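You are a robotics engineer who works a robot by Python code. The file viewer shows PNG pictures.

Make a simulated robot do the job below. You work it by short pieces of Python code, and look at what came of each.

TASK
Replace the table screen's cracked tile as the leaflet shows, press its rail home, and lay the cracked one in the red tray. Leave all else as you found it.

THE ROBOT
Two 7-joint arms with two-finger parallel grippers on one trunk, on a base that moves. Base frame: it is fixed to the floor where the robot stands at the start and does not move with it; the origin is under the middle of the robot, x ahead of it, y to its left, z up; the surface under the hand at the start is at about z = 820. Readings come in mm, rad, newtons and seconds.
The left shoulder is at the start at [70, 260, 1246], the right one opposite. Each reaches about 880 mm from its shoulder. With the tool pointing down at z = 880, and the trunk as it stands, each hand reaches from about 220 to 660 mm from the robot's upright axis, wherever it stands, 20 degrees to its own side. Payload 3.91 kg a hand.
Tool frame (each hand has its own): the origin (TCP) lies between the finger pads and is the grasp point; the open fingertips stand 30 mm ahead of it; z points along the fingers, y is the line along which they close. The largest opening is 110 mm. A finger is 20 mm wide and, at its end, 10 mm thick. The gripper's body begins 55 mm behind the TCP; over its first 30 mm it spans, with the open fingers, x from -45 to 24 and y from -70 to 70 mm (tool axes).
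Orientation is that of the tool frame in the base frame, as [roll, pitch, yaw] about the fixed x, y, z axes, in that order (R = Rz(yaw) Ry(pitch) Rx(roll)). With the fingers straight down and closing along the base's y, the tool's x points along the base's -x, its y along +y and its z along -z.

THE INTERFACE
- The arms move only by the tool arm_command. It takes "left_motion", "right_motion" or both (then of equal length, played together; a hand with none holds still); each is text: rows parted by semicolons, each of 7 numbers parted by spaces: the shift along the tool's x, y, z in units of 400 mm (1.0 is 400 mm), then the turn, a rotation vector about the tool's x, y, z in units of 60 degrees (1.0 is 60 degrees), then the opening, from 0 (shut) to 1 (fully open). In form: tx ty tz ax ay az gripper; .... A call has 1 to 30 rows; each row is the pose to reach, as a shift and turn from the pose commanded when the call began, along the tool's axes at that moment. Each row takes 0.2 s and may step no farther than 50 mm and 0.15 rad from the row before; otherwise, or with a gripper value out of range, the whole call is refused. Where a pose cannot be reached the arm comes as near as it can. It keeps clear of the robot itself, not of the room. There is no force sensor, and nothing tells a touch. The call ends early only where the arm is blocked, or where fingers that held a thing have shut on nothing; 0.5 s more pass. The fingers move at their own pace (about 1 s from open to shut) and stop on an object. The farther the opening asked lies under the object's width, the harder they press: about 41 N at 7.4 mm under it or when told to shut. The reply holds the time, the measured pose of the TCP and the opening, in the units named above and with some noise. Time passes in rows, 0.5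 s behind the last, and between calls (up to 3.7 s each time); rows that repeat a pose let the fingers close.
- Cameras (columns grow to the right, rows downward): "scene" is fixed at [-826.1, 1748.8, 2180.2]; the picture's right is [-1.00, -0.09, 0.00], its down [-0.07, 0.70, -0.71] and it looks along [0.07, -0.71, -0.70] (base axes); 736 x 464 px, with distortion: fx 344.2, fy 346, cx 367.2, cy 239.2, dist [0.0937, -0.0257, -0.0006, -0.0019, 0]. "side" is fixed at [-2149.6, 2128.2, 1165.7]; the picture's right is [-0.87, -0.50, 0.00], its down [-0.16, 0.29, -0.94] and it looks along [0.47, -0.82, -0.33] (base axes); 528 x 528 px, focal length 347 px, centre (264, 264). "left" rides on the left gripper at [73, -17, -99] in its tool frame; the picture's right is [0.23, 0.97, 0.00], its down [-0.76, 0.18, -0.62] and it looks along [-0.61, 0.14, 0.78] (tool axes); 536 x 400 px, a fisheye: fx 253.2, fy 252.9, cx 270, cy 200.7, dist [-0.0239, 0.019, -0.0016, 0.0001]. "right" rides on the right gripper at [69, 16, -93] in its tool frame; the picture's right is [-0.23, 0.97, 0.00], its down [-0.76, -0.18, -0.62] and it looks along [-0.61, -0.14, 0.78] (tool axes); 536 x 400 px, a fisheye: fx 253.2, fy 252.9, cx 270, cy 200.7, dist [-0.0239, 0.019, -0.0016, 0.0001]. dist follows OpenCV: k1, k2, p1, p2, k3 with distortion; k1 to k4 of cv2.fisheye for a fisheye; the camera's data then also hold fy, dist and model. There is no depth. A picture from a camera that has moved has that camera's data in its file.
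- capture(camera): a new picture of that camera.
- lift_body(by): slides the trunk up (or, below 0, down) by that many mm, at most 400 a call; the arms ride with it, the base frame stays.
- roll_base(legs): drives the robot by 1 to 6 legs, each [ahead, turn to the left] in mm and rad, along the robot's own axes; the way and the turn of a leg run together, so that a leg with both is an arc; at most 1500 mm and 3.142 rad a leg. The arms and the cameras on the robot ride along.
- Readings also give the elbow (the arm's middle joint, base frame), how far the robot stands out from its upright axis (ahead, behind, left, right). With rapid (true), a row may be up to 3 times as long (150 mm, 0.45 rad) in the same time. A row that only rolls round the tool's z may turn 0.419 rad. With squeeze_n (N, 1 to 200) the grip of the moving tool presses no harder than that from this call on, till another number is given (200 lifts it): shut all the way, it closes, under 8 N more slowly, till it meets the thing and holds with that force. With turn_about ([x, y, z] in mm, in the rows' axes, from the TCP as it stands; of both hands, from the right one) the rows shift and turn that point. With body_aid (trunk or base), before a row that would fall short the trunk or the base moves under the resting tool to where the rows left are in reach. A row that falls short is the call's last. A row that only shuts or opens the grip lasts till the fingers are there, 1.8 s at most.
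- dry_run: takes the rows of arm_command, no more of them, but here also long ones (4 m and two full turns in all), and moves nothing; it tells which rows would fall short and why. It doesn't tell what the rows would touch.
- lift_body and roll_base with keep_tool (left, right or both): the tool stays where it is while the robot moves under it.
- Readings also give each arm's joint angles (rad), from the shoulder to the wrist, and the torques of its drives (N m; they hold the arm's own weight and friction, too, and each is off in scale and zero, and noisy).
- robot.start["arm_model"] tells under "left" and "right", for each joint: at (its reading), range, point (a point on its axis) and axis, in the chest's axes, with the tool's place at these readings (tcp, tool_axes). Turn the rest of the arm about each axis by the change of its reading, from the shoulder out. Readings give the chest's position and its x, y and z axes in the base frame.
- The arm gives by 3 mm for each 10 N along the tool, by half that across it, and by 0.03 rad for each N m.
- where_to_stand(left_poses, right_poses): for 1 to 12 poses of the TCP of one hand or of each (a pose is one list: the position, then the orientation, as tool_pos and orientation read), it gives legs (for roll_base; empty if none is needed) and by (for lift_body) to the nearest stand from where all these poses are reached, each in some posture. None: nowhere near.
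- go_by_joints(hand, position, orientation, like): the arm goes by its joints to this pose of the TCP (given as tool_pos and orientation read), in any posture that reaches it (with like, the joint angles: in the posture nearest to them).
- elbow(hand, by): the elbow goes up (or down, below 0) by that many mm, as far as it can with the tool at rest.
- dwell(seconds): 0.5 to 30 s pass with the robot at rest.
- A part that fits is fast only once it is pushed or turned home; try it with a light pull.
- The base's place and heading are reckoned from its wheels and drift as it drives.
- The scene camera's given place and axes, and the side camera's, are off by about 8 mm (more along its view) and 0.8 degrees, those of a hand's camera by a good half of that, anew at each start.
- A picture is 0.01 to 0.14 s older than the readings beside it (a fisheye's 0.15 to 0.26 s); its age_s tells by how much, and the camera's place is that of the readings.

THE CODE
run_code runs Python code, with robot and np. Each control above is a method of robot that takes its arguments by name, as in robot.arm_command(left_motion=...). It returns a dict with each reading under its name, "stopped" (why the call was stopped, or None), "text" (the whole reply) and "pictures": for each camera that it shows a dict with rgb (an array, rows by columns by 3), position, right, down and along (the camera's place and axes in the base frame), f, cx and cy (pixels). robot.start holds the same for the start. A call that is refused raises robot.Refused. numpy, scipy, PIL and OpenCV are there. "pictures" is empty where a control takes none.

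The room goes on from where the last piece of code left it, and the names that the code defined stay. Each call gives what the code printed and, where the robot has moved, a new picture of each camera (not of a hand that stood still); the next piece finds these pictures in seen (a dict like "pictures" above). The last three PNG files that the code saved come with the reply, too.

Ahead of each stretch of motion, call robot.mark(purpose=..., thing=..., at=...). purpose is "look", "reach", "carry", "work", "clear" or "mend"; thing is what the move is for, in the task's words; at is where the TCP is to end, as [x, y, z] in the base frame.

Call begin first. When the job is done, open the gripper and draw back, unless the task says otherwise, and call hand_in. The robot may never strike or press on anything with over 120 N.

Request:
begin()

```text
The code runs in /workdir/runs/start0.
t: 0.0
left_tool_pos: [548.4, 317.8, 1135.9]
left_orientation: [3.141, -0.001, 3.141]
left_opening: 110.0
left_joint angles: [2.133, 0.621, -2.009, 1.621, -1.459, 0.443, 2.496]
left_joint torques: [18.58, -4.22, 10.9, -4.09, -0.24, 0.02, 0.03]
left_elbow: [351.3, 458.6, 1408.0]
right_tool_pos: [469.1, -139.6, 1162.2]
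right_orientation: [-3.141, 0.0, -3.141]
right_opening: 110.2
right_joint angles: [2.534, 0.166, -2.419, 1.974, -0.651, 0.658, -3.011]
right_joint torques: [15.48, 4.05, 4.83, -5.59, 0.04, 0.1, 0.01]
right_elbow: [305.2, -300.1, 1542.2]
trunk travel left (down, up): [-756.0, 184.0]
robot x, y, heading: [1.3, -1.5, -0.002]
stands out: [602.0, 284.0, 539.0, 375.0]
chest position: [-0.3, 0.5, 1245.3]
chest axes: [[1.0, 0.0, -0.0002], [0.0, 1.0, -0.0001], [0.0002, 0.0001, 1.0]]
at 0 s; pictures: scene, right, left, side
```

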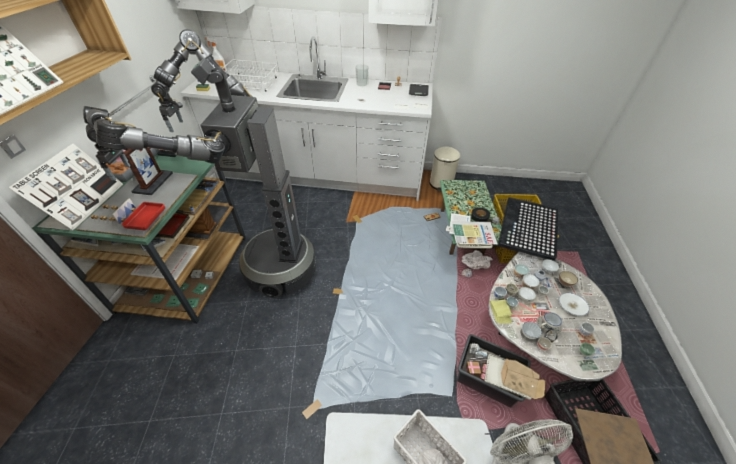

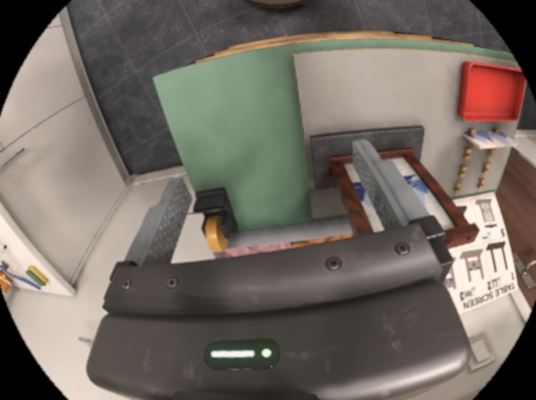

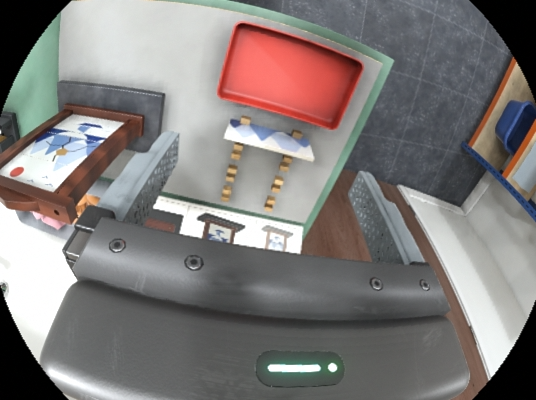

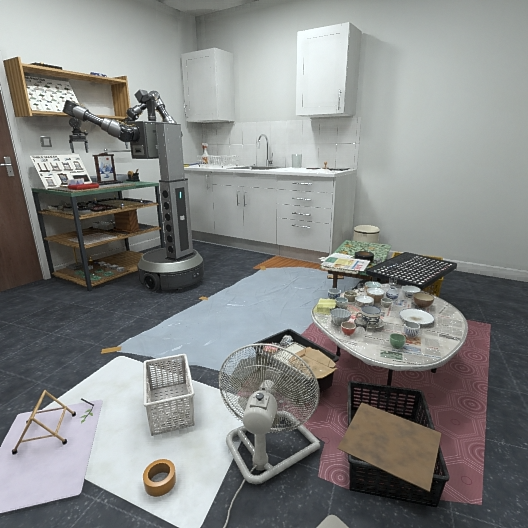

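```python
from PIL import Image
import cv2
print(robot.start.keys())
P=robot.start['pictures']
for k,v in P.items():
    print(k,{a:(b if a!='rgb' else b.shape) for a,b in v.items()})
def up(im,box,s,name):
    I=Image.fromarray(im).crop(box)
    I=I.resize((int(I.width*s),int(I.height*s)),Image.LANCZOS); I.save(name)
up(P['scene']['rgb'],(0,110,230,270),5,'a.png')
up(P['right']['rgb'],(280,40,536,330),4,'b.png')
up(P['left']['rgb'],(0,0,400,270),3,'c.png')
print(robot.start['arm_model'])
```

```text
dict_keys(['stopped', 'text', 't', 'left_tool_pos', 'left_orientation', 'left_opening', 'left_joint angles', 'left_joint torques', 'left_elbow', 'right_tool_pos', 'right_orientation', 'right_opening', 'right_joint angles', 'right_joint torques', 'right_elbow', 'trunk travel left (down, up)', 'robot x, y, heading', 'stands out', 'chest position', 'chest axes', 'pictures', 'arm_model'])
scene {'position': array([-826.1, 1748.8, 2180.2]), 'right': array([-0.9956, -0.0938,  0.    ]), 'down': array([-0.0659,  0.6992, -0.7118]), 'along': array([ 0.0668, -0.7087, -0.7023]), 'f': 344.2, 'cx': 367.2, 'cy': 239.2, 'fy': 346.0, 'dist': array([ 0.0937, -0.0257, -0.0006, -0.0019,  0.    ]), 'model': 'radial', 'age_s': 0.1, 'rgb': (464, 736, 3)}
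right {'position': array([ 399.7, -120.5, 1256.5]), 'right': array([ 2.275e-01,  9.737e-01, -1.000e-04]), 'down': array([ 0.7623, -0.1781,  0.6223]), 'along': array([ 0.6059, -0.1417, -0.7828]), 'f': 253.2, 'cx': 270.0, 'cy': 200.7, 'fy': 252.9, 'dist': array([-0.0239,  0.019 , -0.0016,  0.0001]), 'model': 'fisheye', 'age_s': 0.207, 'rgb': (400, 536, 3)}
left {'position': array([ 474.5,  299.5, 1237.2]), 'right': array([-2.273e-01,  9.738e-01,  3.000e-04]), 'down': array([0.7617, 0.1776, 0.6231]), 'along': array([ 0.6068,  0.1418, -0.7821]), 'f': 253.2, 'cx': 270.0, 'cy': 200.7, 'fy': 252.9, 'dist': array([-0.0239,  0.019 , -0.0016,  0.0001]), 'model': 'fisheye', 'age_s': 0.178, 'rgb': (400, 536, 3)}
side {'position': array([-2149.6,  2128.2,  1165.7]), 'right': array([-0.8674, -0.4977,  0.    ]), 'down': array([-0.1648,  0.2871, -0.9436]), 'along': array([ 0.4696, -0.8185, -0.3311]), 'f': 347.1, 'cx': 264.0, 'cy': 264.0, 'age_s': 0.052, 'rgb': (528, 528, 3)}
{'left': {'at': [2.13332, 0.62151, -2.0094, 1.62141, -1.45997, 0.44366, 2.49512], 'range': [[-1.15192, 2.96706], [-0.40143, 2.56563], [-2.56563, 2.56563], [0.03491, 2.51327], [-1.46608, 1.46608], [-2.00713, 2.00713], [-3.00197, 3.00197]], 'point': [[69.8, 187.7, 0.1], [69.8, 260.0, 0.1], [147.8, 326.1, 49.4], [350.8, 457.5, 161.8], [521.0, 297.0, 151.9], [547.5, 317.0, 81.9], [547.5, 317.0, 26.9]], 'axis': [[0.0, -1.0, -0.0001], [-0.5335, -0.0001, 0.8458], [-0.6877, -0.5822, -0.4338], [0.2738, 0.3454, -0.8976], [-0.7208, -0.5442, -0.4293], [-0.6026, 0.7981, 0.0], [0.0, -0.0001, 1.0]], 'slides': [False, False, False, False, False, False, False], 'tcp': [547.5, 317.0, -108.1], 'tool_axes': [[-1.0, -0.0002, 0.0], [-0.0002, 1.0, 0.0001], [0.0, 0.0001, -1.0]]}, 'right': {'at': [2.53387, 0.16563, -2.4199, 1.97362, -0.65031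, 0.65816, -3.00999], 'range': [[-1.15192, 2.96706], [-0.40143, 2.56563], [-2.56563, 2.56563], [0.03491, 2.51327], [-1.46608, 1.46608], [-2.00713, 2.00713], [-3.00197, 3.00197]], 'point': [[69.8, -187.9, 0.1], [69.8, -260.3, 0.1], [133.7, -279.0, 92.0], [303.9, -302.5, 296.0], [421.8, -145.1, 168.9], [468.9, -138.9, 107.6], [468.9, -138.9, 52.6]], 'axis': [[0.0, -1.0, -0.0001], [0.821, 0.0001, -0.5709], [0.5631, -0.1649, 0.8098], [-0.4718, 0.7404, 0.4788], [0.784, 0.1037, 0.612], [-0.1312, 0.9914, 0.0], [0.0004, 0.0, -1.0]], 'slides': [False, False, False, False, False, False, False], 'tcp': [469.0, -138.9, -82.4], 'tool_axes': [[-1.0, 0.0001, -0.0004], [0.0001, 1.0, 0.0], [0.0004, 0.0, -1.0]]}}
at 0 s; pictures: a.png, b.png, c.png
```

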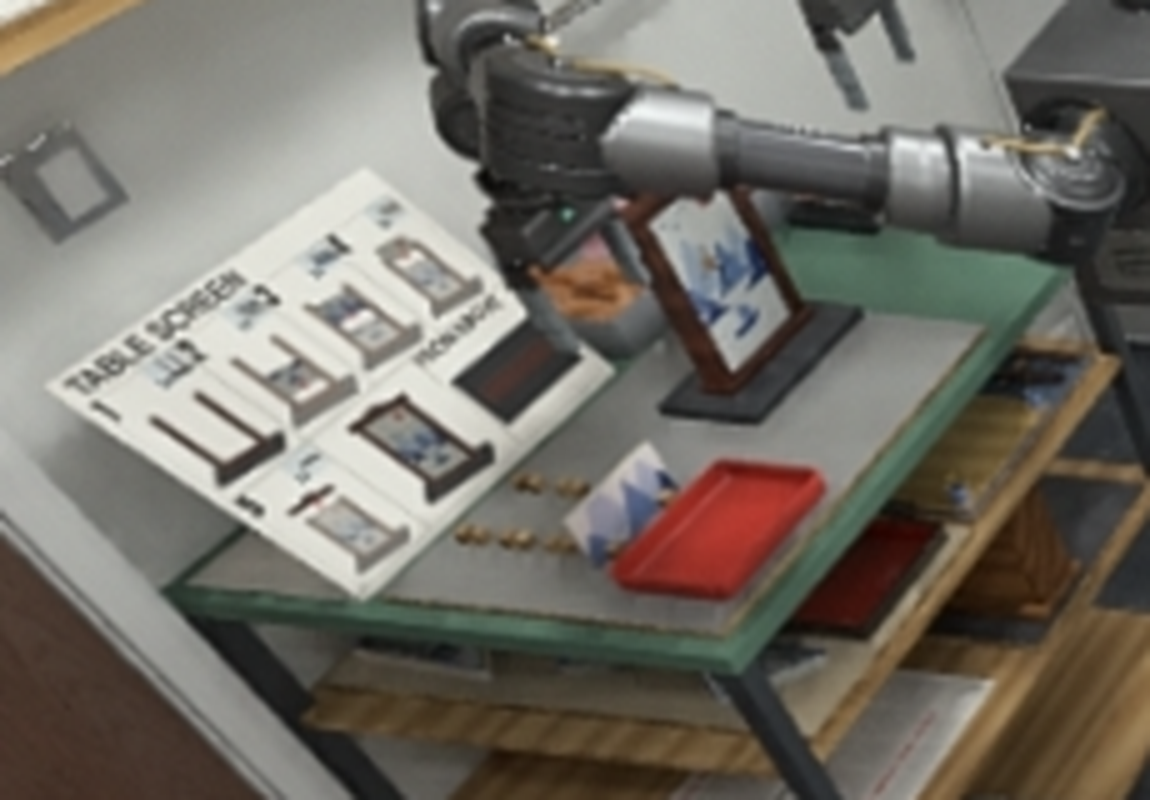

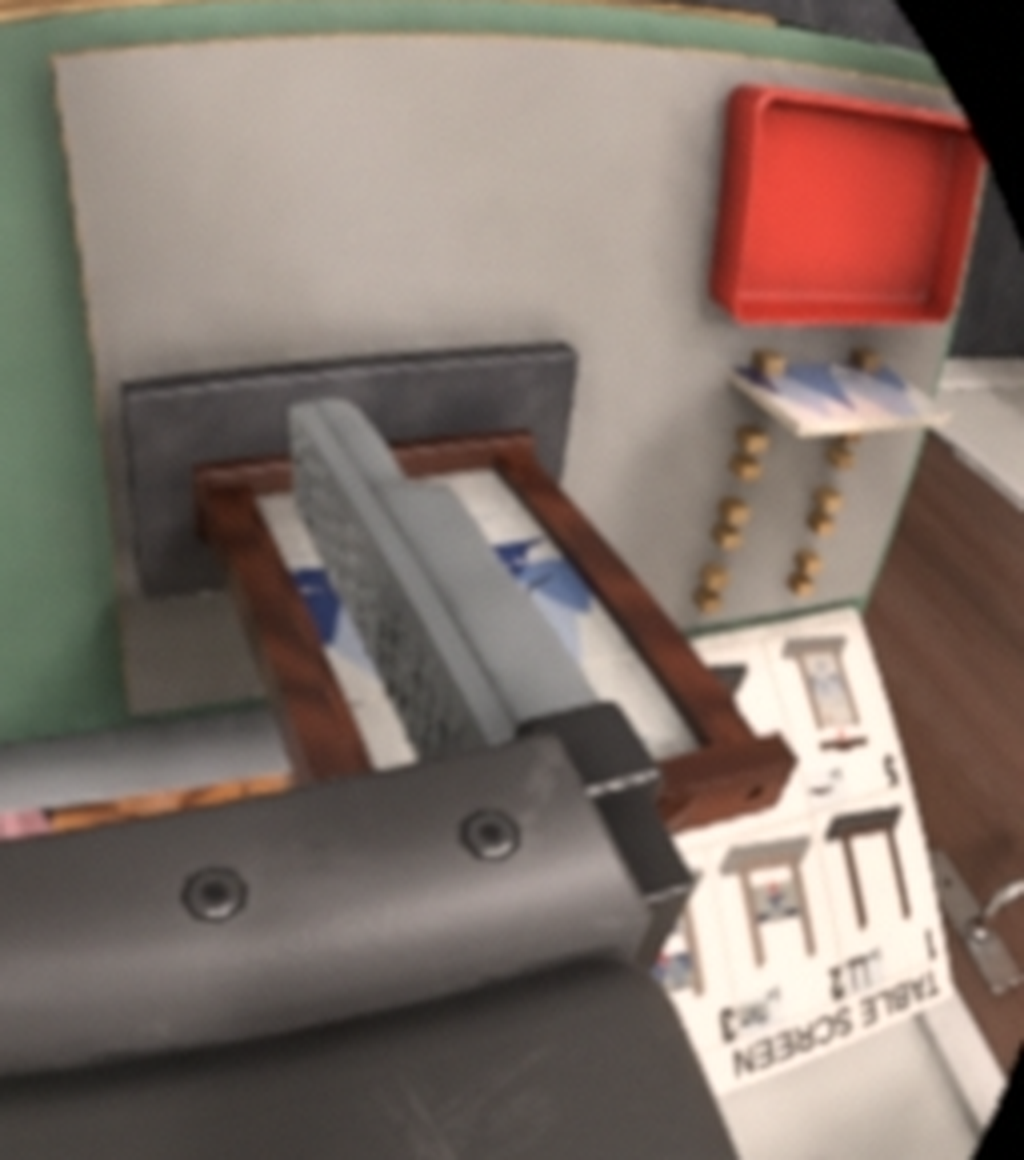

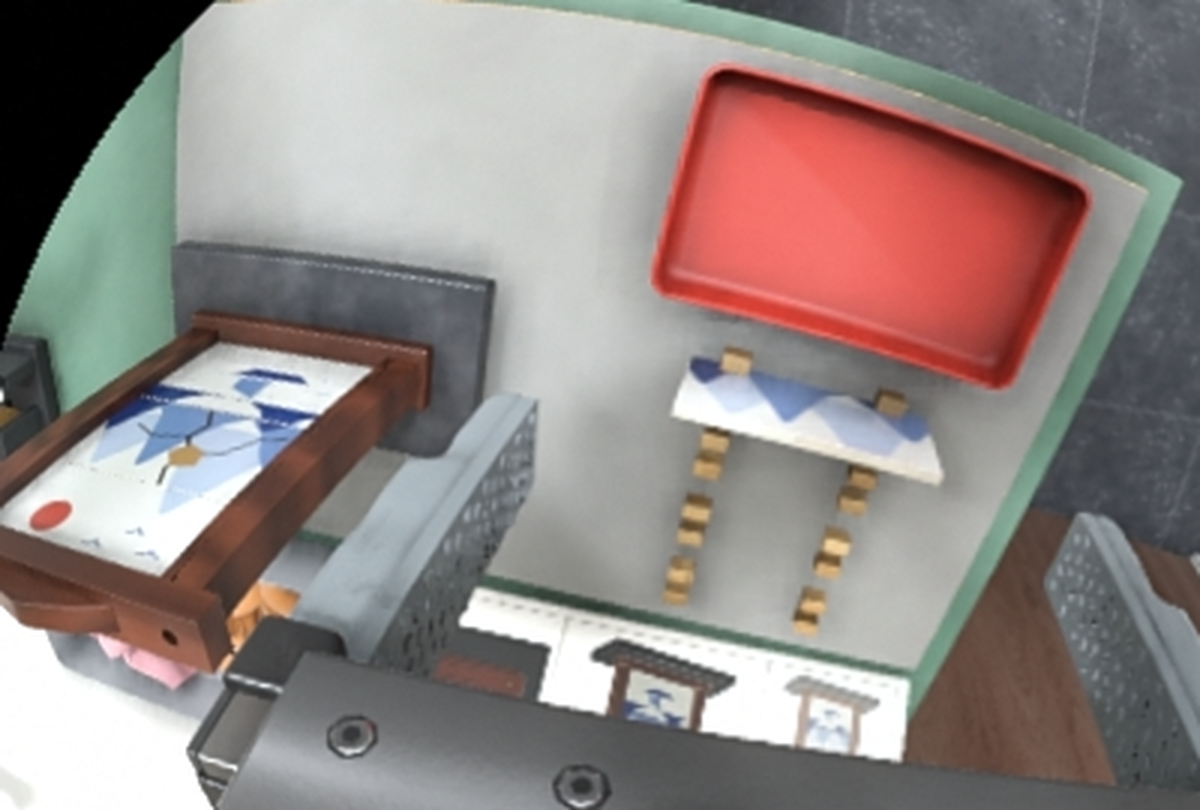

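```python
from scipy.spatial.transform import Rotation as Rot
from scipy.optimize import least_squares
def camR(c): return np.array([c['right'],c['down'],c['along']],float)
def proj(c,X):
    X=np.atleast_2d(np.array(X,float)); p=(X-c['position'])@camR(c).T
    fx=c['f']; fy=c.get('fy',fx)
    if c.get('model')=='fisheye':
        r=np.hypot(p[:,0],p[:,1]); th=np.arctan2(r,p[:,2]); k=c['dist']
        td=th*(1+k[0]*th**2+k[1]*th**4+k[2]*th**6+k[3]*th**8)
        s=td/np.maximum(r,1e-9)
        return np.c_[fx*p[:,0]*s+c['cx'],fy*p[:,1]*s+c['cy']]
    x=p[:,0]/p[:,2]; y=p[:,1]/p[:,2]
    if 'dist' in c:
        k1,k2,p1,p2,k3=c['dist']; r2=x*x+y*y; d=1+k1*r2+k2*r2**2+k3*r2**3
        x,y=x*d+2*p1*x*y+p2*(r2+2*x*x), y*d+p1*(r2+2*y*y)+2*p2*x*y
    return np.c_[fx*x+c['cx'],fy*y+c['cy']]
def ray(c,uv):
    fx=c['f']; fy=c.get('fy',fx)
    x=(uv[0]-c['cx'])/fx; y=(uv[1]-c['cy'])/fy
    if c.get('model')=='fisheye':
        td=np.hypot(x,y); k=c['dist']; th=td
        for i in range(20): th=td/(1+k[0]*th**2+k[1]*th**4+k[2]*th**6+k[3]*th**8)
        d=np.array([np.sin(th)*x/max(td,1e-9),np.sin(th)*y/max(td,1e-9),np.cos(th)])
    else:
        if 'dist' in c:
            x,y=cv2.undistortPoints(np.array([[[x,y]]],float),np.eye(3),np.array(c['dist']))[0,0]
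        d=np.array([x,y,1.]); d/=np.linalg.norm(d)
    return camR(c).T@d
def onz(c,uv,z):
    d=ray(c,uv); return c['position']+d*(z-c['position'][2])/d[2]
def onplane(c,uv,p0,n):
    d=ray(c,uv); return c['position']+d*np.dot(np.array(p0)-c['position'],n)/np.dot(d,n)
def tri(*obs):
    A=np.zeros((3,3)); b=np.zeros(3)
    for c,uv in obs:
        d=ray(c,uv); M=np.eye(3)-np.outer(d,d); A+=M; b+=M@c['position']
    X=np.linalg.solve(A,b)
    return X,[round(float(np.linalg.norm(np.cross(ray(c,uv),X-c['position']))),1) for c,uv in obs]
def rect(c,o,ex,ey,w,h,s,img=None):
    u,v=np.meshgrid(np.arange(int(w*s))/s,np.arange(int(h*s))/s)
    X=np.array(o)+u.reshape(-1,1)*np.array(ex)+v.reshape(-1,1)*np.array(ey)
    q=proj(c,X).astype(np.float32)
    return cv2.remap(c['rgb'] if img is None else img,q[:,0].reshape(u.shape),q[:,1].reshape(u.shape),cv2.INTER_CUBIC)
def avg(cam,n=6):
    cs=[robot.capture(camera=cam)['pictures'][cam] for i in range(n)]
    c=dict(cs[-1]); c['rgb']=np.mean([x['rgb'] for x in cs],0).round().astype(np.uint8)
    for k in ['position','right','down','along']: c[k]=np.mean([x[k] for x in cs],0)
    return c
np.set_printoptions(precision=3,suppress=True)
S0=avg('scene',10); L0=avg('left'); R0=avg('right'); D0=avg('side')
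print(L0['position'],R0['position'])
up(S0['rgb'],(0,135,130,235),9,'a.png')
up(D0['rgb'],(20,135,150,205),9,'b.png')
up(L0['rgb'],(0,70,180,240),6,'c.png')
```

```text
[ 474.5  299.5 1237.2] [ 399.7 -120.5 1256.5]
at 0 s; pictures: a.png, b.png, c.png
```

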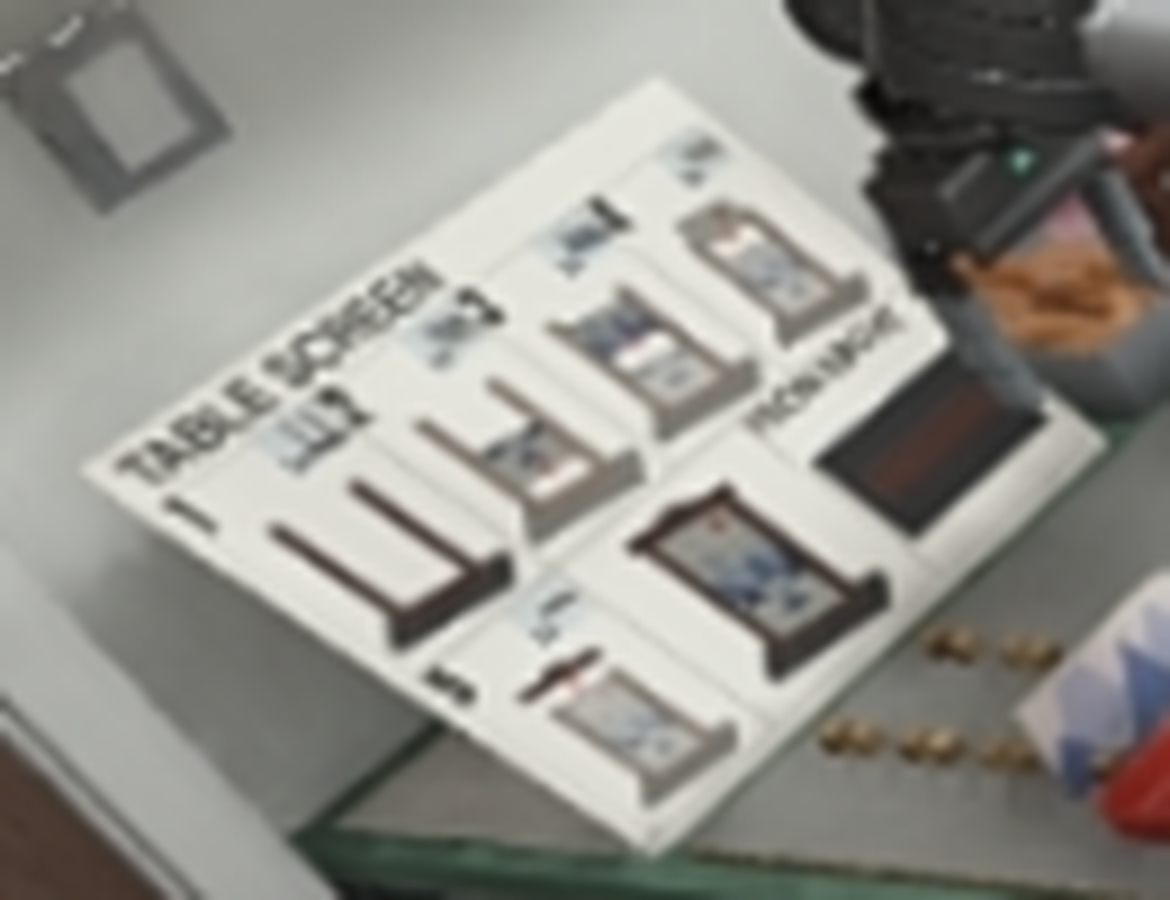

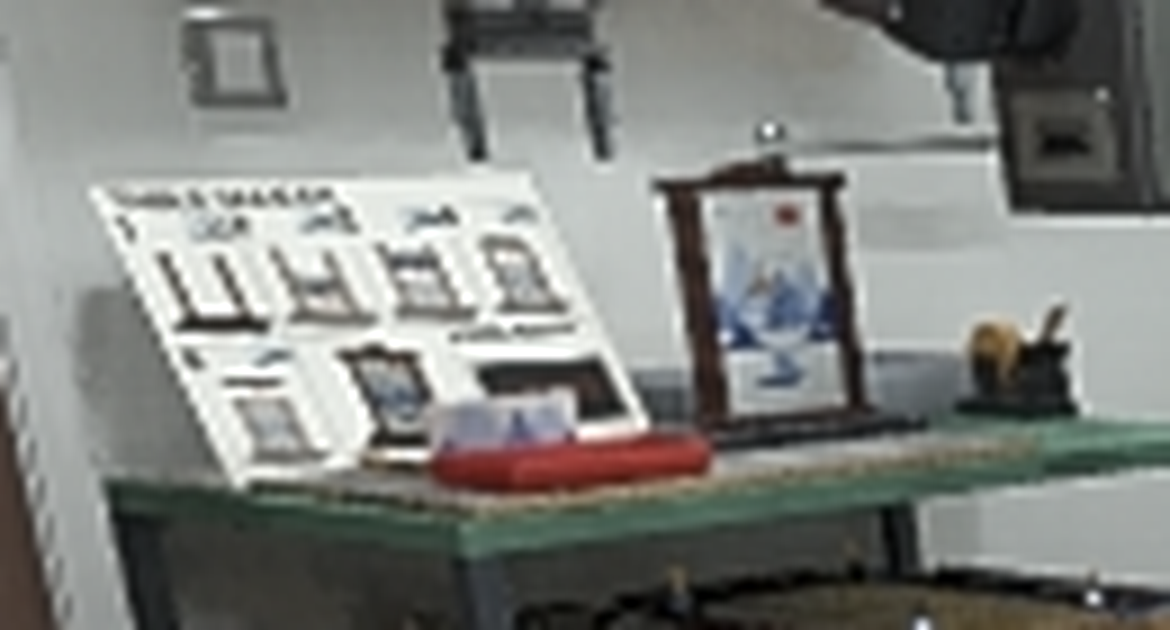

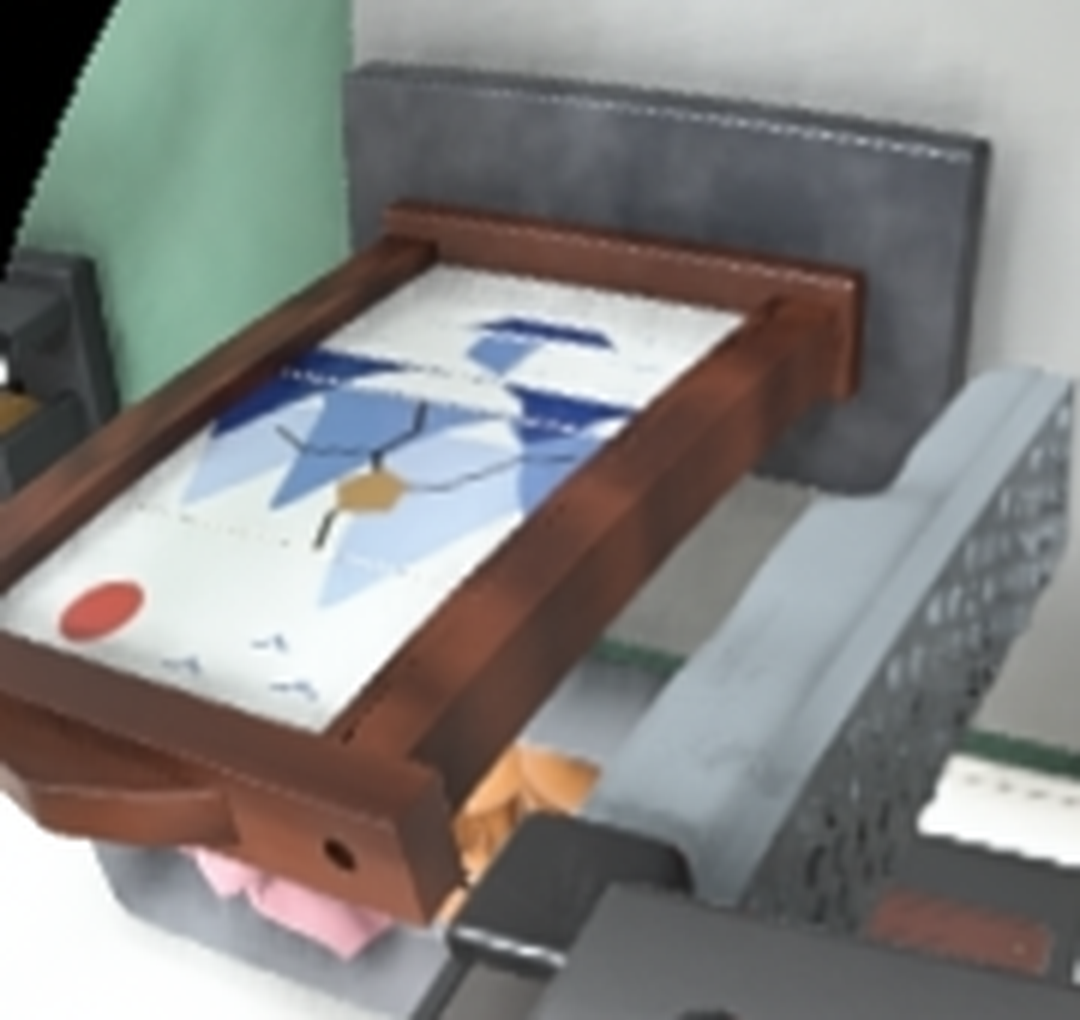

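```python
from PIL import ImageDraw
def zoom(c,box,s,name,pts=None,step=10,lines=None):
    im=c['rgb'] if isinstance(c,dict) else c
    I=Image.fromarray(im).crop(box); I=I.resize((int(I.width*s),int(I.height*s)),Image.BICUBIC)
    d=ImageDraw.Draw(I)
    f=lambda u,v:((u-box[0]+.5)*s,(v-box[1]+.5)*s)
    for u in range((box[0]//step+1)*step,box[2],step):
        x,_=f(u,0); d.line([(x,0),(x,8)],fill=(255,255,0)); d.text((x+2,8),str(u),fill=(255,255,0))
        for v in range((box[1]//step+1)*step,box[3],step):
            x,y=f(u,v); d.ellipse([x-1,y-1,x+1,y+1],fill=(0,255,255))
    for v in range((box[1]//step+1)*step,box[3],step):
        _,y=f(0,v); d.line([(0,y),(8,y)],fill=(255,255,0)); d.text((10,y-5),str(v),fill=(255,255,0))
    if pts is not None:
        for q in proj(c,pts):
            x,y=f(*q); d.ellipse([x-3,y-3,x+3,y+3],outline=(0,255,0))
    if lines is not None:
        for a,b in lines:
            q=proj(c,np.linspace(a,b,12)); d.line([f(*p) for p in q],fill=(0,255,0))
    I.save(name)
zoom(L0,(0,70,180,240),6,'a.png')
zoom(R0,(300,110,490,260),6,'b.png')
zoom(R0,(440,50,536,210),7,'c.png')
```

```text
at 0 s; pictures: a.png, b.png, c.png
```

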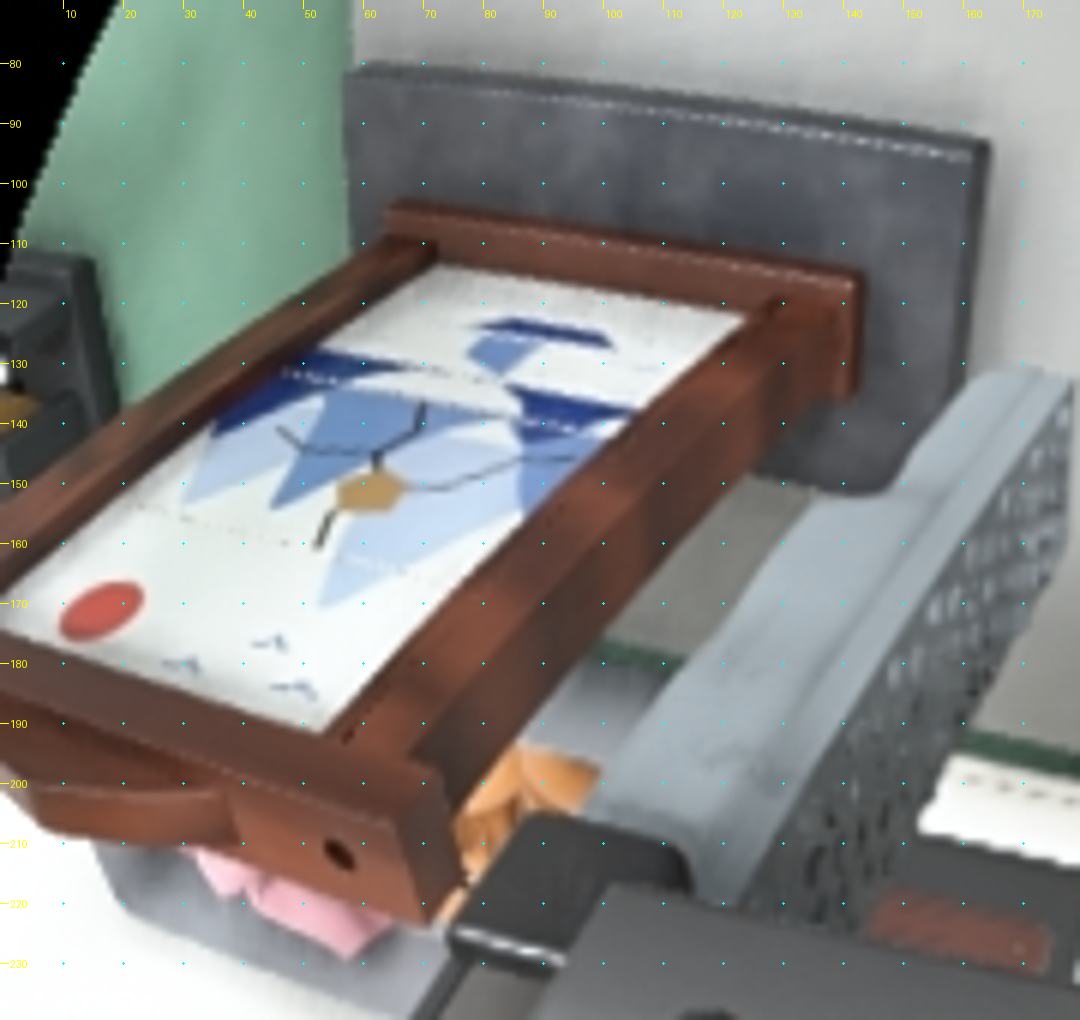

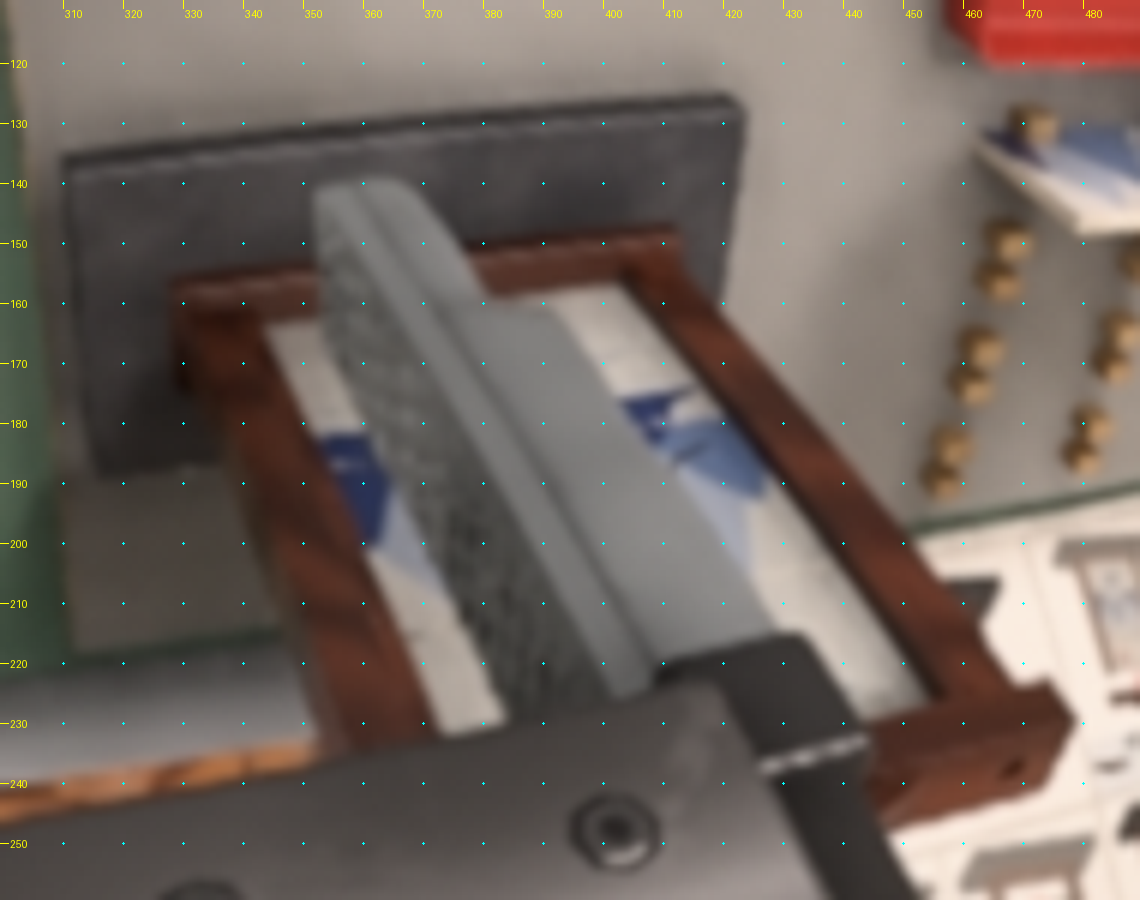

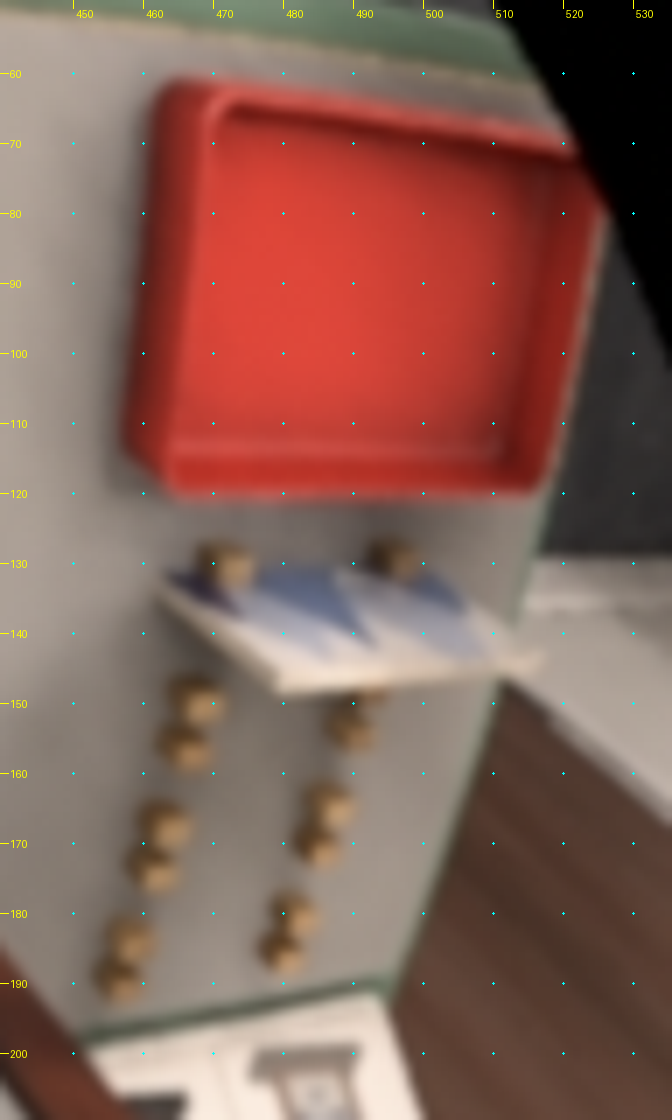

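```python
zoom(L0,(200,100,330,220),8,'a.png')
zoom(L0,(200,10,380,140),6,'b.png')
zoom(S0,(85,135,185,235),10,'c.png')
```

```text
at 0 s; pictures: a.png, b.png, c.png
```

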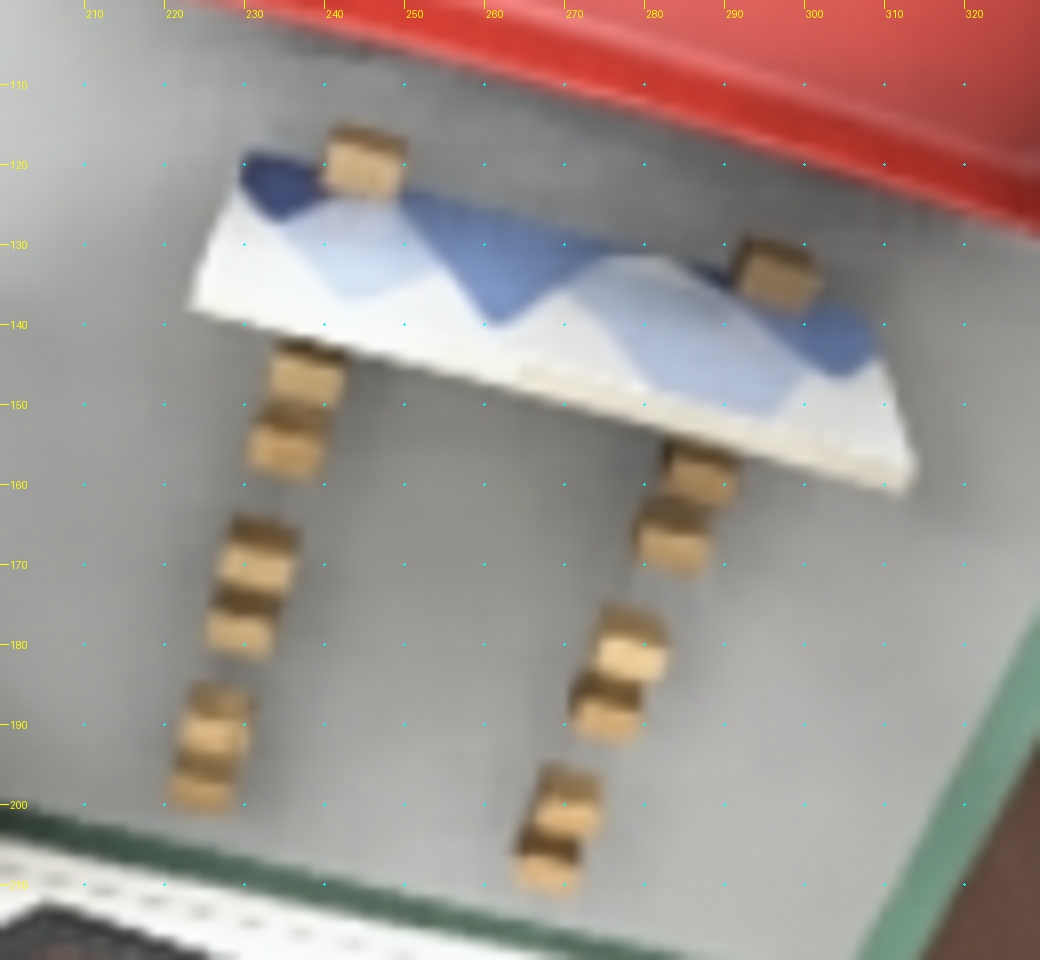

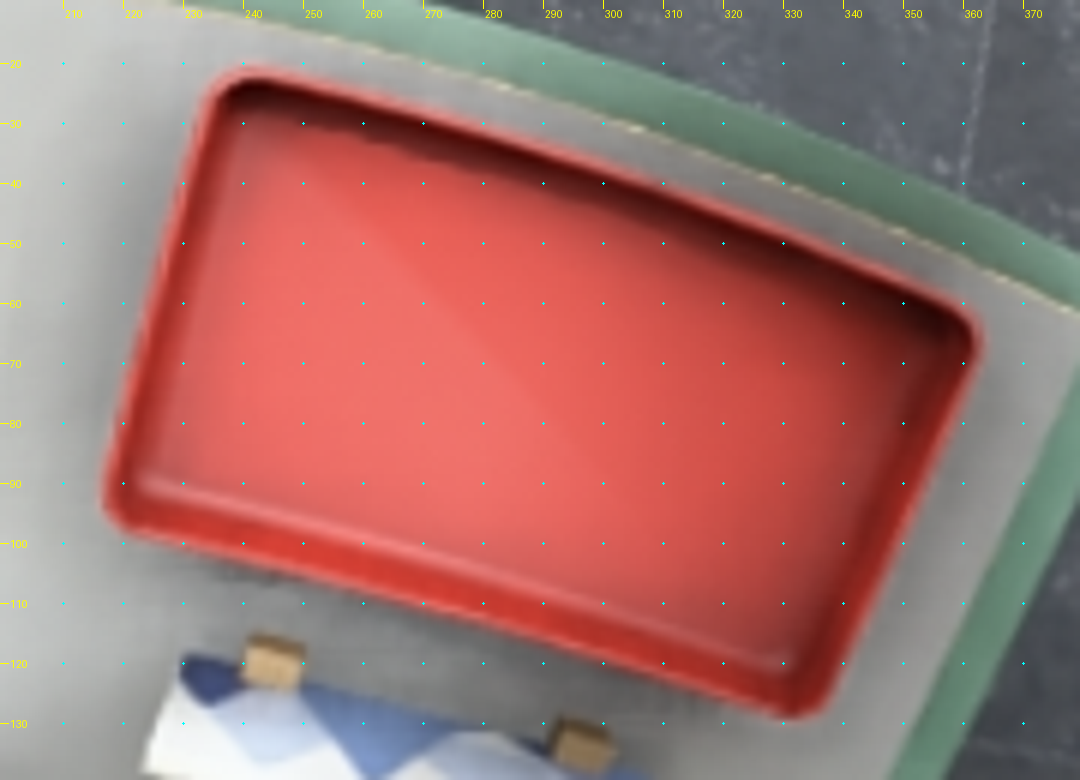

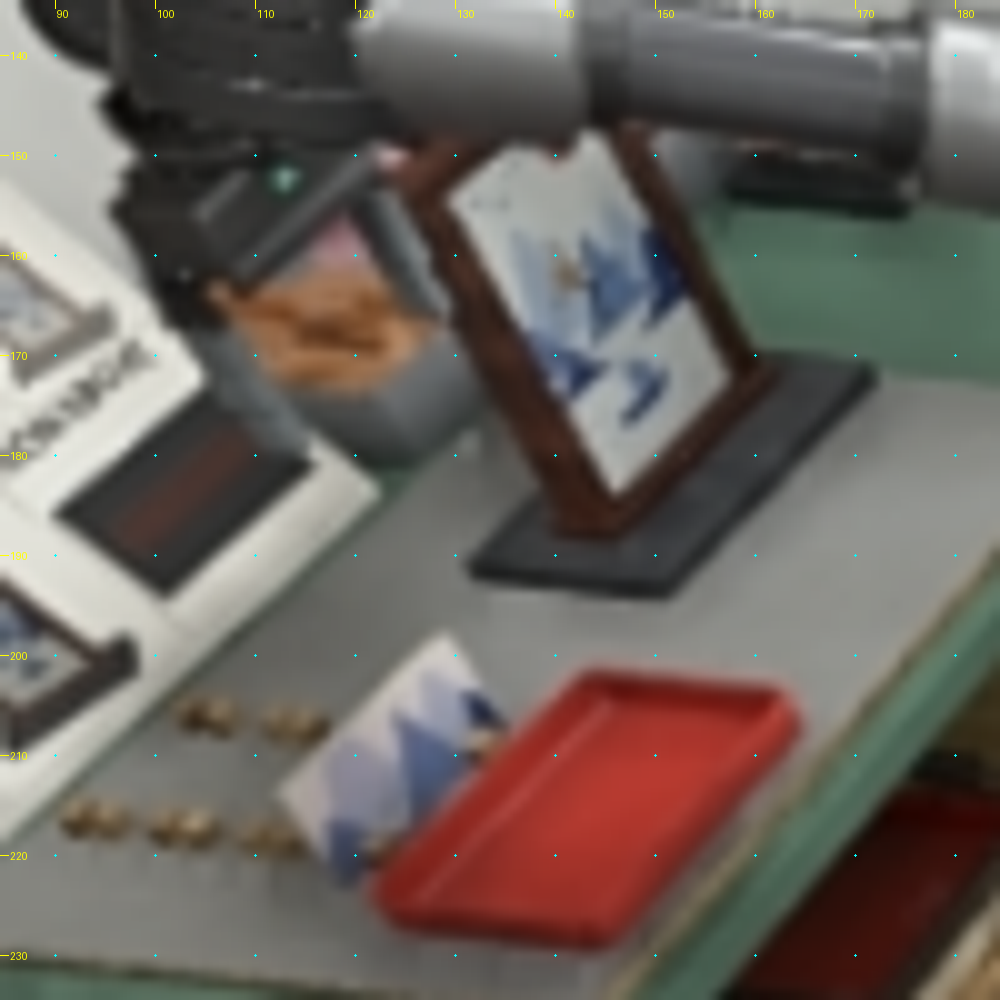

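```python
pairs={'plinth near L top':((162.5,95.8),(423,128.5)),
'plinth near R top':((57,82.3),(310.5,138.5)),
'sill near L top':((141,116.7),(413,150)),
'sill near R top':((64,105.5),(328.5,158.5)),
'rail hole L':((56,211.8),(468,237.5)),
'rail top near L':((65,207),(478.5,229)),
'rail top far L':((70.5,223.5),(473,240)),
'rail bot near L':((72,197),(474,223)),
'newtile top R':((223.3,137.3),(479.3,147.3)),
'newtile top L':((313.5,159.5),(517,144)),
'peg1R':((244.7,121),(472.7,130.7)),
'peg1L':((296.3,135),(496.5,129.5)),
'peg2Ra':((237.7,147),(468.3,150.3)),
'peg2Rb':((235.2,156.3),(466.7,157)),
'peg3Ra':((231.5,170.5),(463.7,168.3)),
'peg3Rb':((229.3,179),(462,174.2)),
'peg4Ra':((226.3,191.5),(458.7,184.3)),
'peg4Rb':((224.5,199),(457,190)),
'peg2Lb':((283.4,168.5),(490.3,154.5)),
'peg3La':((278.3,182),(487.3,165.3)),
'peg3Lb':((275.3,190),(485.3,171.3)),
'peg4La':((270.5,201.5),(482.3,181)),
'peg4Lb':((268,209),(480.3,186.3)),
'tray farR rim':((219,97.5),(463.5,120)),
'tray farL rim':((335,129),(516.5,120)),
'tray nearR rim':((236,21),(471,63.5)),
}
for k,(a,b) in pairs.items(): print(k,*tri((L0,a),(R0,b)))
Image.fromarray(rect(L0,(850,500,822),(0,-1,0),(-1,0,0),800,520,1.5)).save('a.png')
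Image.fromarray(rect(R0,(850,500,822),(0,-1,0),(-1,0,0),800,520,1.5)).save('b.png')
```

```text
plinth near L top [611.549 142.669 834.475] [4.2, 4.2]
plinth near R top [591.469 -92.143 847.623] [3.5, 3.5]
sill near L top [647.072 110.432 853.217] [3.7, 3.7]
sill near R top [633.73  -66.445 858.914] [2.0, 2.0]
rail hole L [ 664.469   98.012 1079.364] [2.0, 2.0]
rail top near L [ 654.43   115.383 1077.707] [1.9, 1.9]
rail top far L [ 678.602  115.078 1077.666] [2.8, 2.8]
rail bot near L [ 653.923  115.575 1063.455] [0.2, 0.1]
newtile top R [644.57  265.475 886.722] [1.9, 1.9]
newtile top L [654.937 413.551 879.44 ] [2.4, 2.4]
peg1R [634.931 291.577 829.11 ] [2.8, 2.8]
peg1L [642.522 385.746 822.915] [2.4, 2.4]
peg2Ra [686.677 288.436 828.816] [2.3, 2.2]
peg2Rb [705.543 287.179 829.305] [1.5, 1.5]
peg3Ra [737.55  284.993 829.373] [1.4, 1.4]
peg3Rb [756.064 283.732 829.867] [0.2, 0.2]
peg4Ra [788.11  281.768 828.778] [0.2, 0.1]
peg4Rb [806.721 280.57  829.501] [0.9, 0.9]
peg2Lb [713.821 381.1   824.433] [1.2, 1.2]
peg3La [746.033 379.19  825.063] [1.2, 1.2]
peg3Lb [765.815 378.188 824.776] [0.6, 0.6]
peg4La [795.888 375.264 826.379] [0.7, 0.7]
peg4Lb [815.855 374.855 825.848] [0.7, 0.7]
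tray farR rim [597.494 243.437 844.445] [3.8, 3.8]
tray farL rim [610.36  444.151 837.907] [4.9, 4.9]
tray nearR rim [473.35  247.448 852.121] [5.8, 5.8]
at 0 s; pictures: a.png, b.png
```

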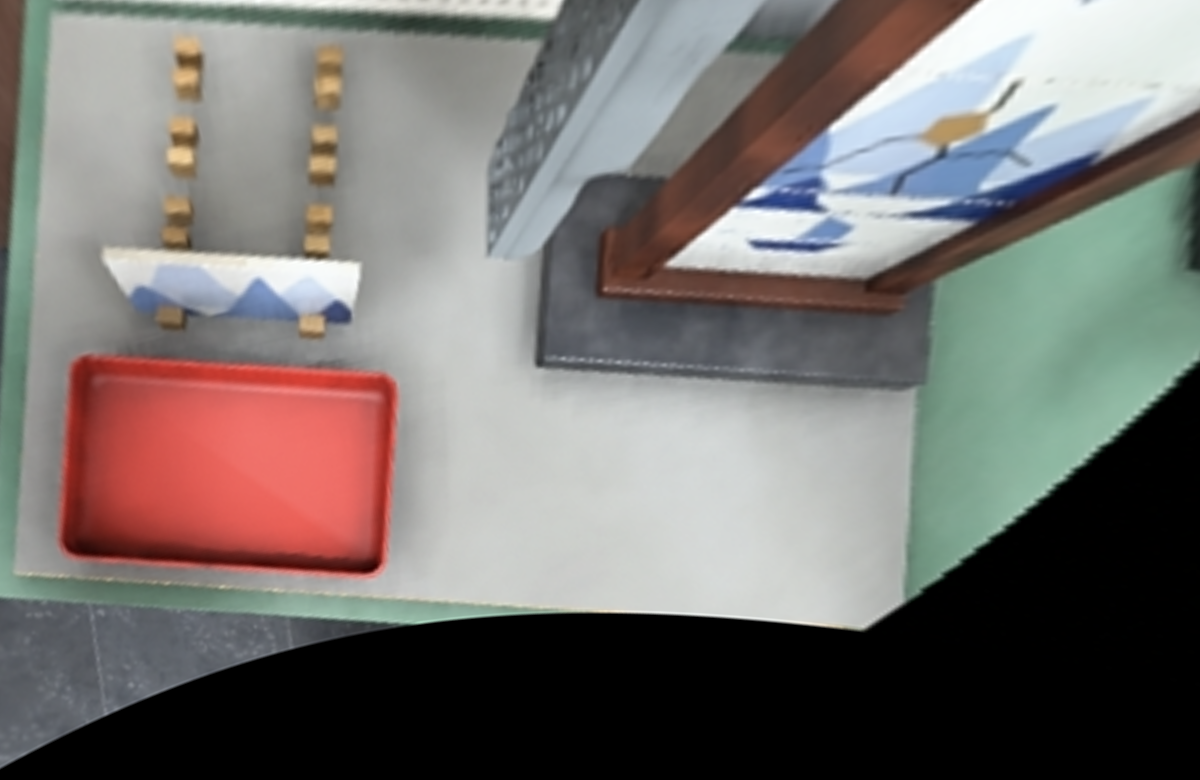

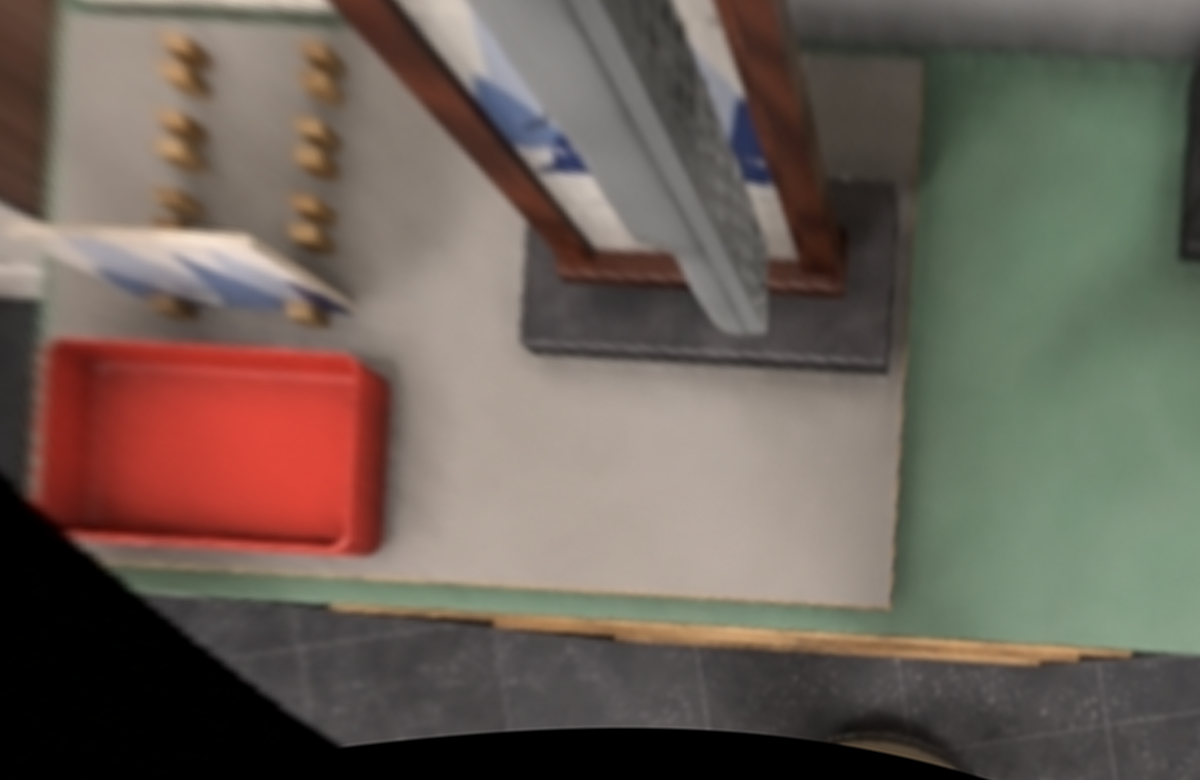

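```python
AM=robot.start['arm_model']
def fk(h,q,full=False):
    m=AM[h]; R=np.eye(3); t=np.zeros(3); pts=[]
    for i in range(7):
        a=np.array(m['axis'][i]); p=np.array(m['point'][i]); pts.append(R@p+t)
        Ri=Rot.from_rotvec(a/np.linalg.norm(a)*(q[i]-m['at'][i])).as_matrix()
        t=R@(p-Ri@p)+t; R=R@Ri
    out=(R@np.array(m['tcp'])+t, R@np.array(m['tool_axes']).T)
    return out+(pts,) if full else out
def ik(h,p,R,q0,chest,w=0.5):
    lo,hi=np.array(AM[h]['range']).T
    def f(q):
        a,B=fk(h,q); return np.r_[a+chest-p,300*Rot.from_matrix(B@R.T).as_rotvec(),w*(q-q0)]
    r=least_squares(f,np.clip(q0,lo+1e-3,hi-1e-3),bounds=(lo,hi)); return r.x,np.linalg.norm(r.fun[:6])
def Rdown(az):  # tool x azimuth in degrees
    a=np.radians(az); x=np.array([np.cos(a),np.sin(a),0]); z=np.array([0,0,-1.]); return np.c_[x,np.cross(z,x),z]
def rpy(R): return list(map(float,Rot.from_matrix(R).as_euler('xyz')))
ch=np.array([100,0,1246.])
for h,az in [('left',86.5),('left',-93.5),('right',86.5),('right',-93.5)]:
    q=np.array(AM[h]['at']); 
    for a in np.linspace(180,az%360,5): q,e=ik(h,np.array([655,22,1160.]),Rdown(a),q,ch)
    print(h,az)
    for p in [(655,22,1160),(655,22,1003)]+([(700,335,1000),(700,335,895),(650,335,895)] if h=='left' else [(560,-200,1150)]):
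        q,e=ik(h,np.array(p,float),Rdown(az),q,ch); print('  ',p,q,round(e,1),fk(h,q,True)[2][3]+ch)
for az in (86.5,-93.5):
  for azr in (86.5,-93.5):
    r=robot.where_to_stand(left_poses=[[655,22,1165]+rpy(Rdown(az)),[655,22,1000]+rpy(Rdown(az)),[700,335,890]+rpy(Rdown(az))],right_poses=[[655,22,1090]+rpy(Rdown(azr)),[655,22,1150]+rpy(Rdown(azr))])
    print(az,azr,r['text'])
```

```text
left 86.5
   (655, 22, 1160) [ 2.222 -0.075 -2.137  1.356 -1.104  0.761  1.363] 0.0 [ 478.42   205.445 1460.323]
   (655, 22, 1003) [ 1.943 -0.072 -2.191  1.427 -0.974  0.456  1.459] 0.0 [ 526.137  207.684 1366.099]
   (700, 335, 1000) [ 2.028  0.459 -2.515  1.47  -0.877  0.473  0.922] 0.0 [ 492.485  411.218 1376.94 ]
   (700, 335, 895) [ 1.809  0.44  -2.522  1.379 -0.761  0.357  0.924] 0.0 [ 515.838  404.871 1304.248]
   (650, 335, 895) [ 1.86   0.526 -2.519  1.617 -0.763  0.216  0.999] 0.0 [ 499.309  434.279 1317.948]
left -93.5
   (655, 22, 1160) [ 1.887 -0.269 -2.566  0.34  -1.466  1.319  3.002] 229.9 [ 520.302  143.219 1333.403]
   (655, 22, 1003) [ 1.434 -0.32   0.102  0.035 -1.229 -1.722  3.002] 85.8 [ 530.757  143.849 1227.7  ]
   (700, 335, 1000) [ 1.425  0.258  0.231  0.035 -1.466 -1.781  2.712] 72.6 [ 534.428  363.167 1223.236]
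   (700, 335, 895) [ 1.366  0.23  -0.823  0.035 -1.466 -0.709  2.806] 55.5 [ 539.886  323.931 1190.734]
   (650, 335, 895) [ 1.309  0.263 -0.5    0.035 -1.466 -1.02   2.741] 95.6 [ 533.477  344.014 1176.833]
right 86.5
   (655, 22, 1160) [ 2.2   -0.191 -2.128  1.219 -1.136  0.808 -1.668] 0.0 [ 475.677 -162.56  1448.654]
   (655, 22, 1003) [ 1.92  -0.18  -2.172  1.301 -1.004  0.5   -1.559] 0.0 [ 521.282 -167.357 1355.485]
   (560, -200, 1150) [ 2.359  0.446 -2.14   2.05  -1.083  0.537 -1.548] 0.0 [ 430.292 -400.108 1484.299]
right -93.5
   (655, 22, 1160) [ 1.833 -0.333 -2.566  0.337  1.466  2.007 -2.676] 48.9 [ 516.558 -120.667 1312.472]
   (655, 22, 1003) [ 1.453 -0.345 -2.566  0.035  1.466  2.007 -2.817] 89.2 [ 514.742 -116.488 1179.182]
   (560, -200, 1150) [ 2.069  0.179 -2.566  0.981  1.466  2.007 -2.828] 171.1 [ 511.912 -311.24  1402.646]
86.5 86.5 legs: [[75.0, 0.0]]
by: 0.0
86.5 -93.5 legs: [[75.0, 0.0]]
by: 0.0
-93.5 86.5 legs: [[75.0, 0.0]]
by: 0.0
-93.5 -93.5 legs: [[75.0, 0.0]]
by: 0.0
at 0 s; pictures: scene, side
```

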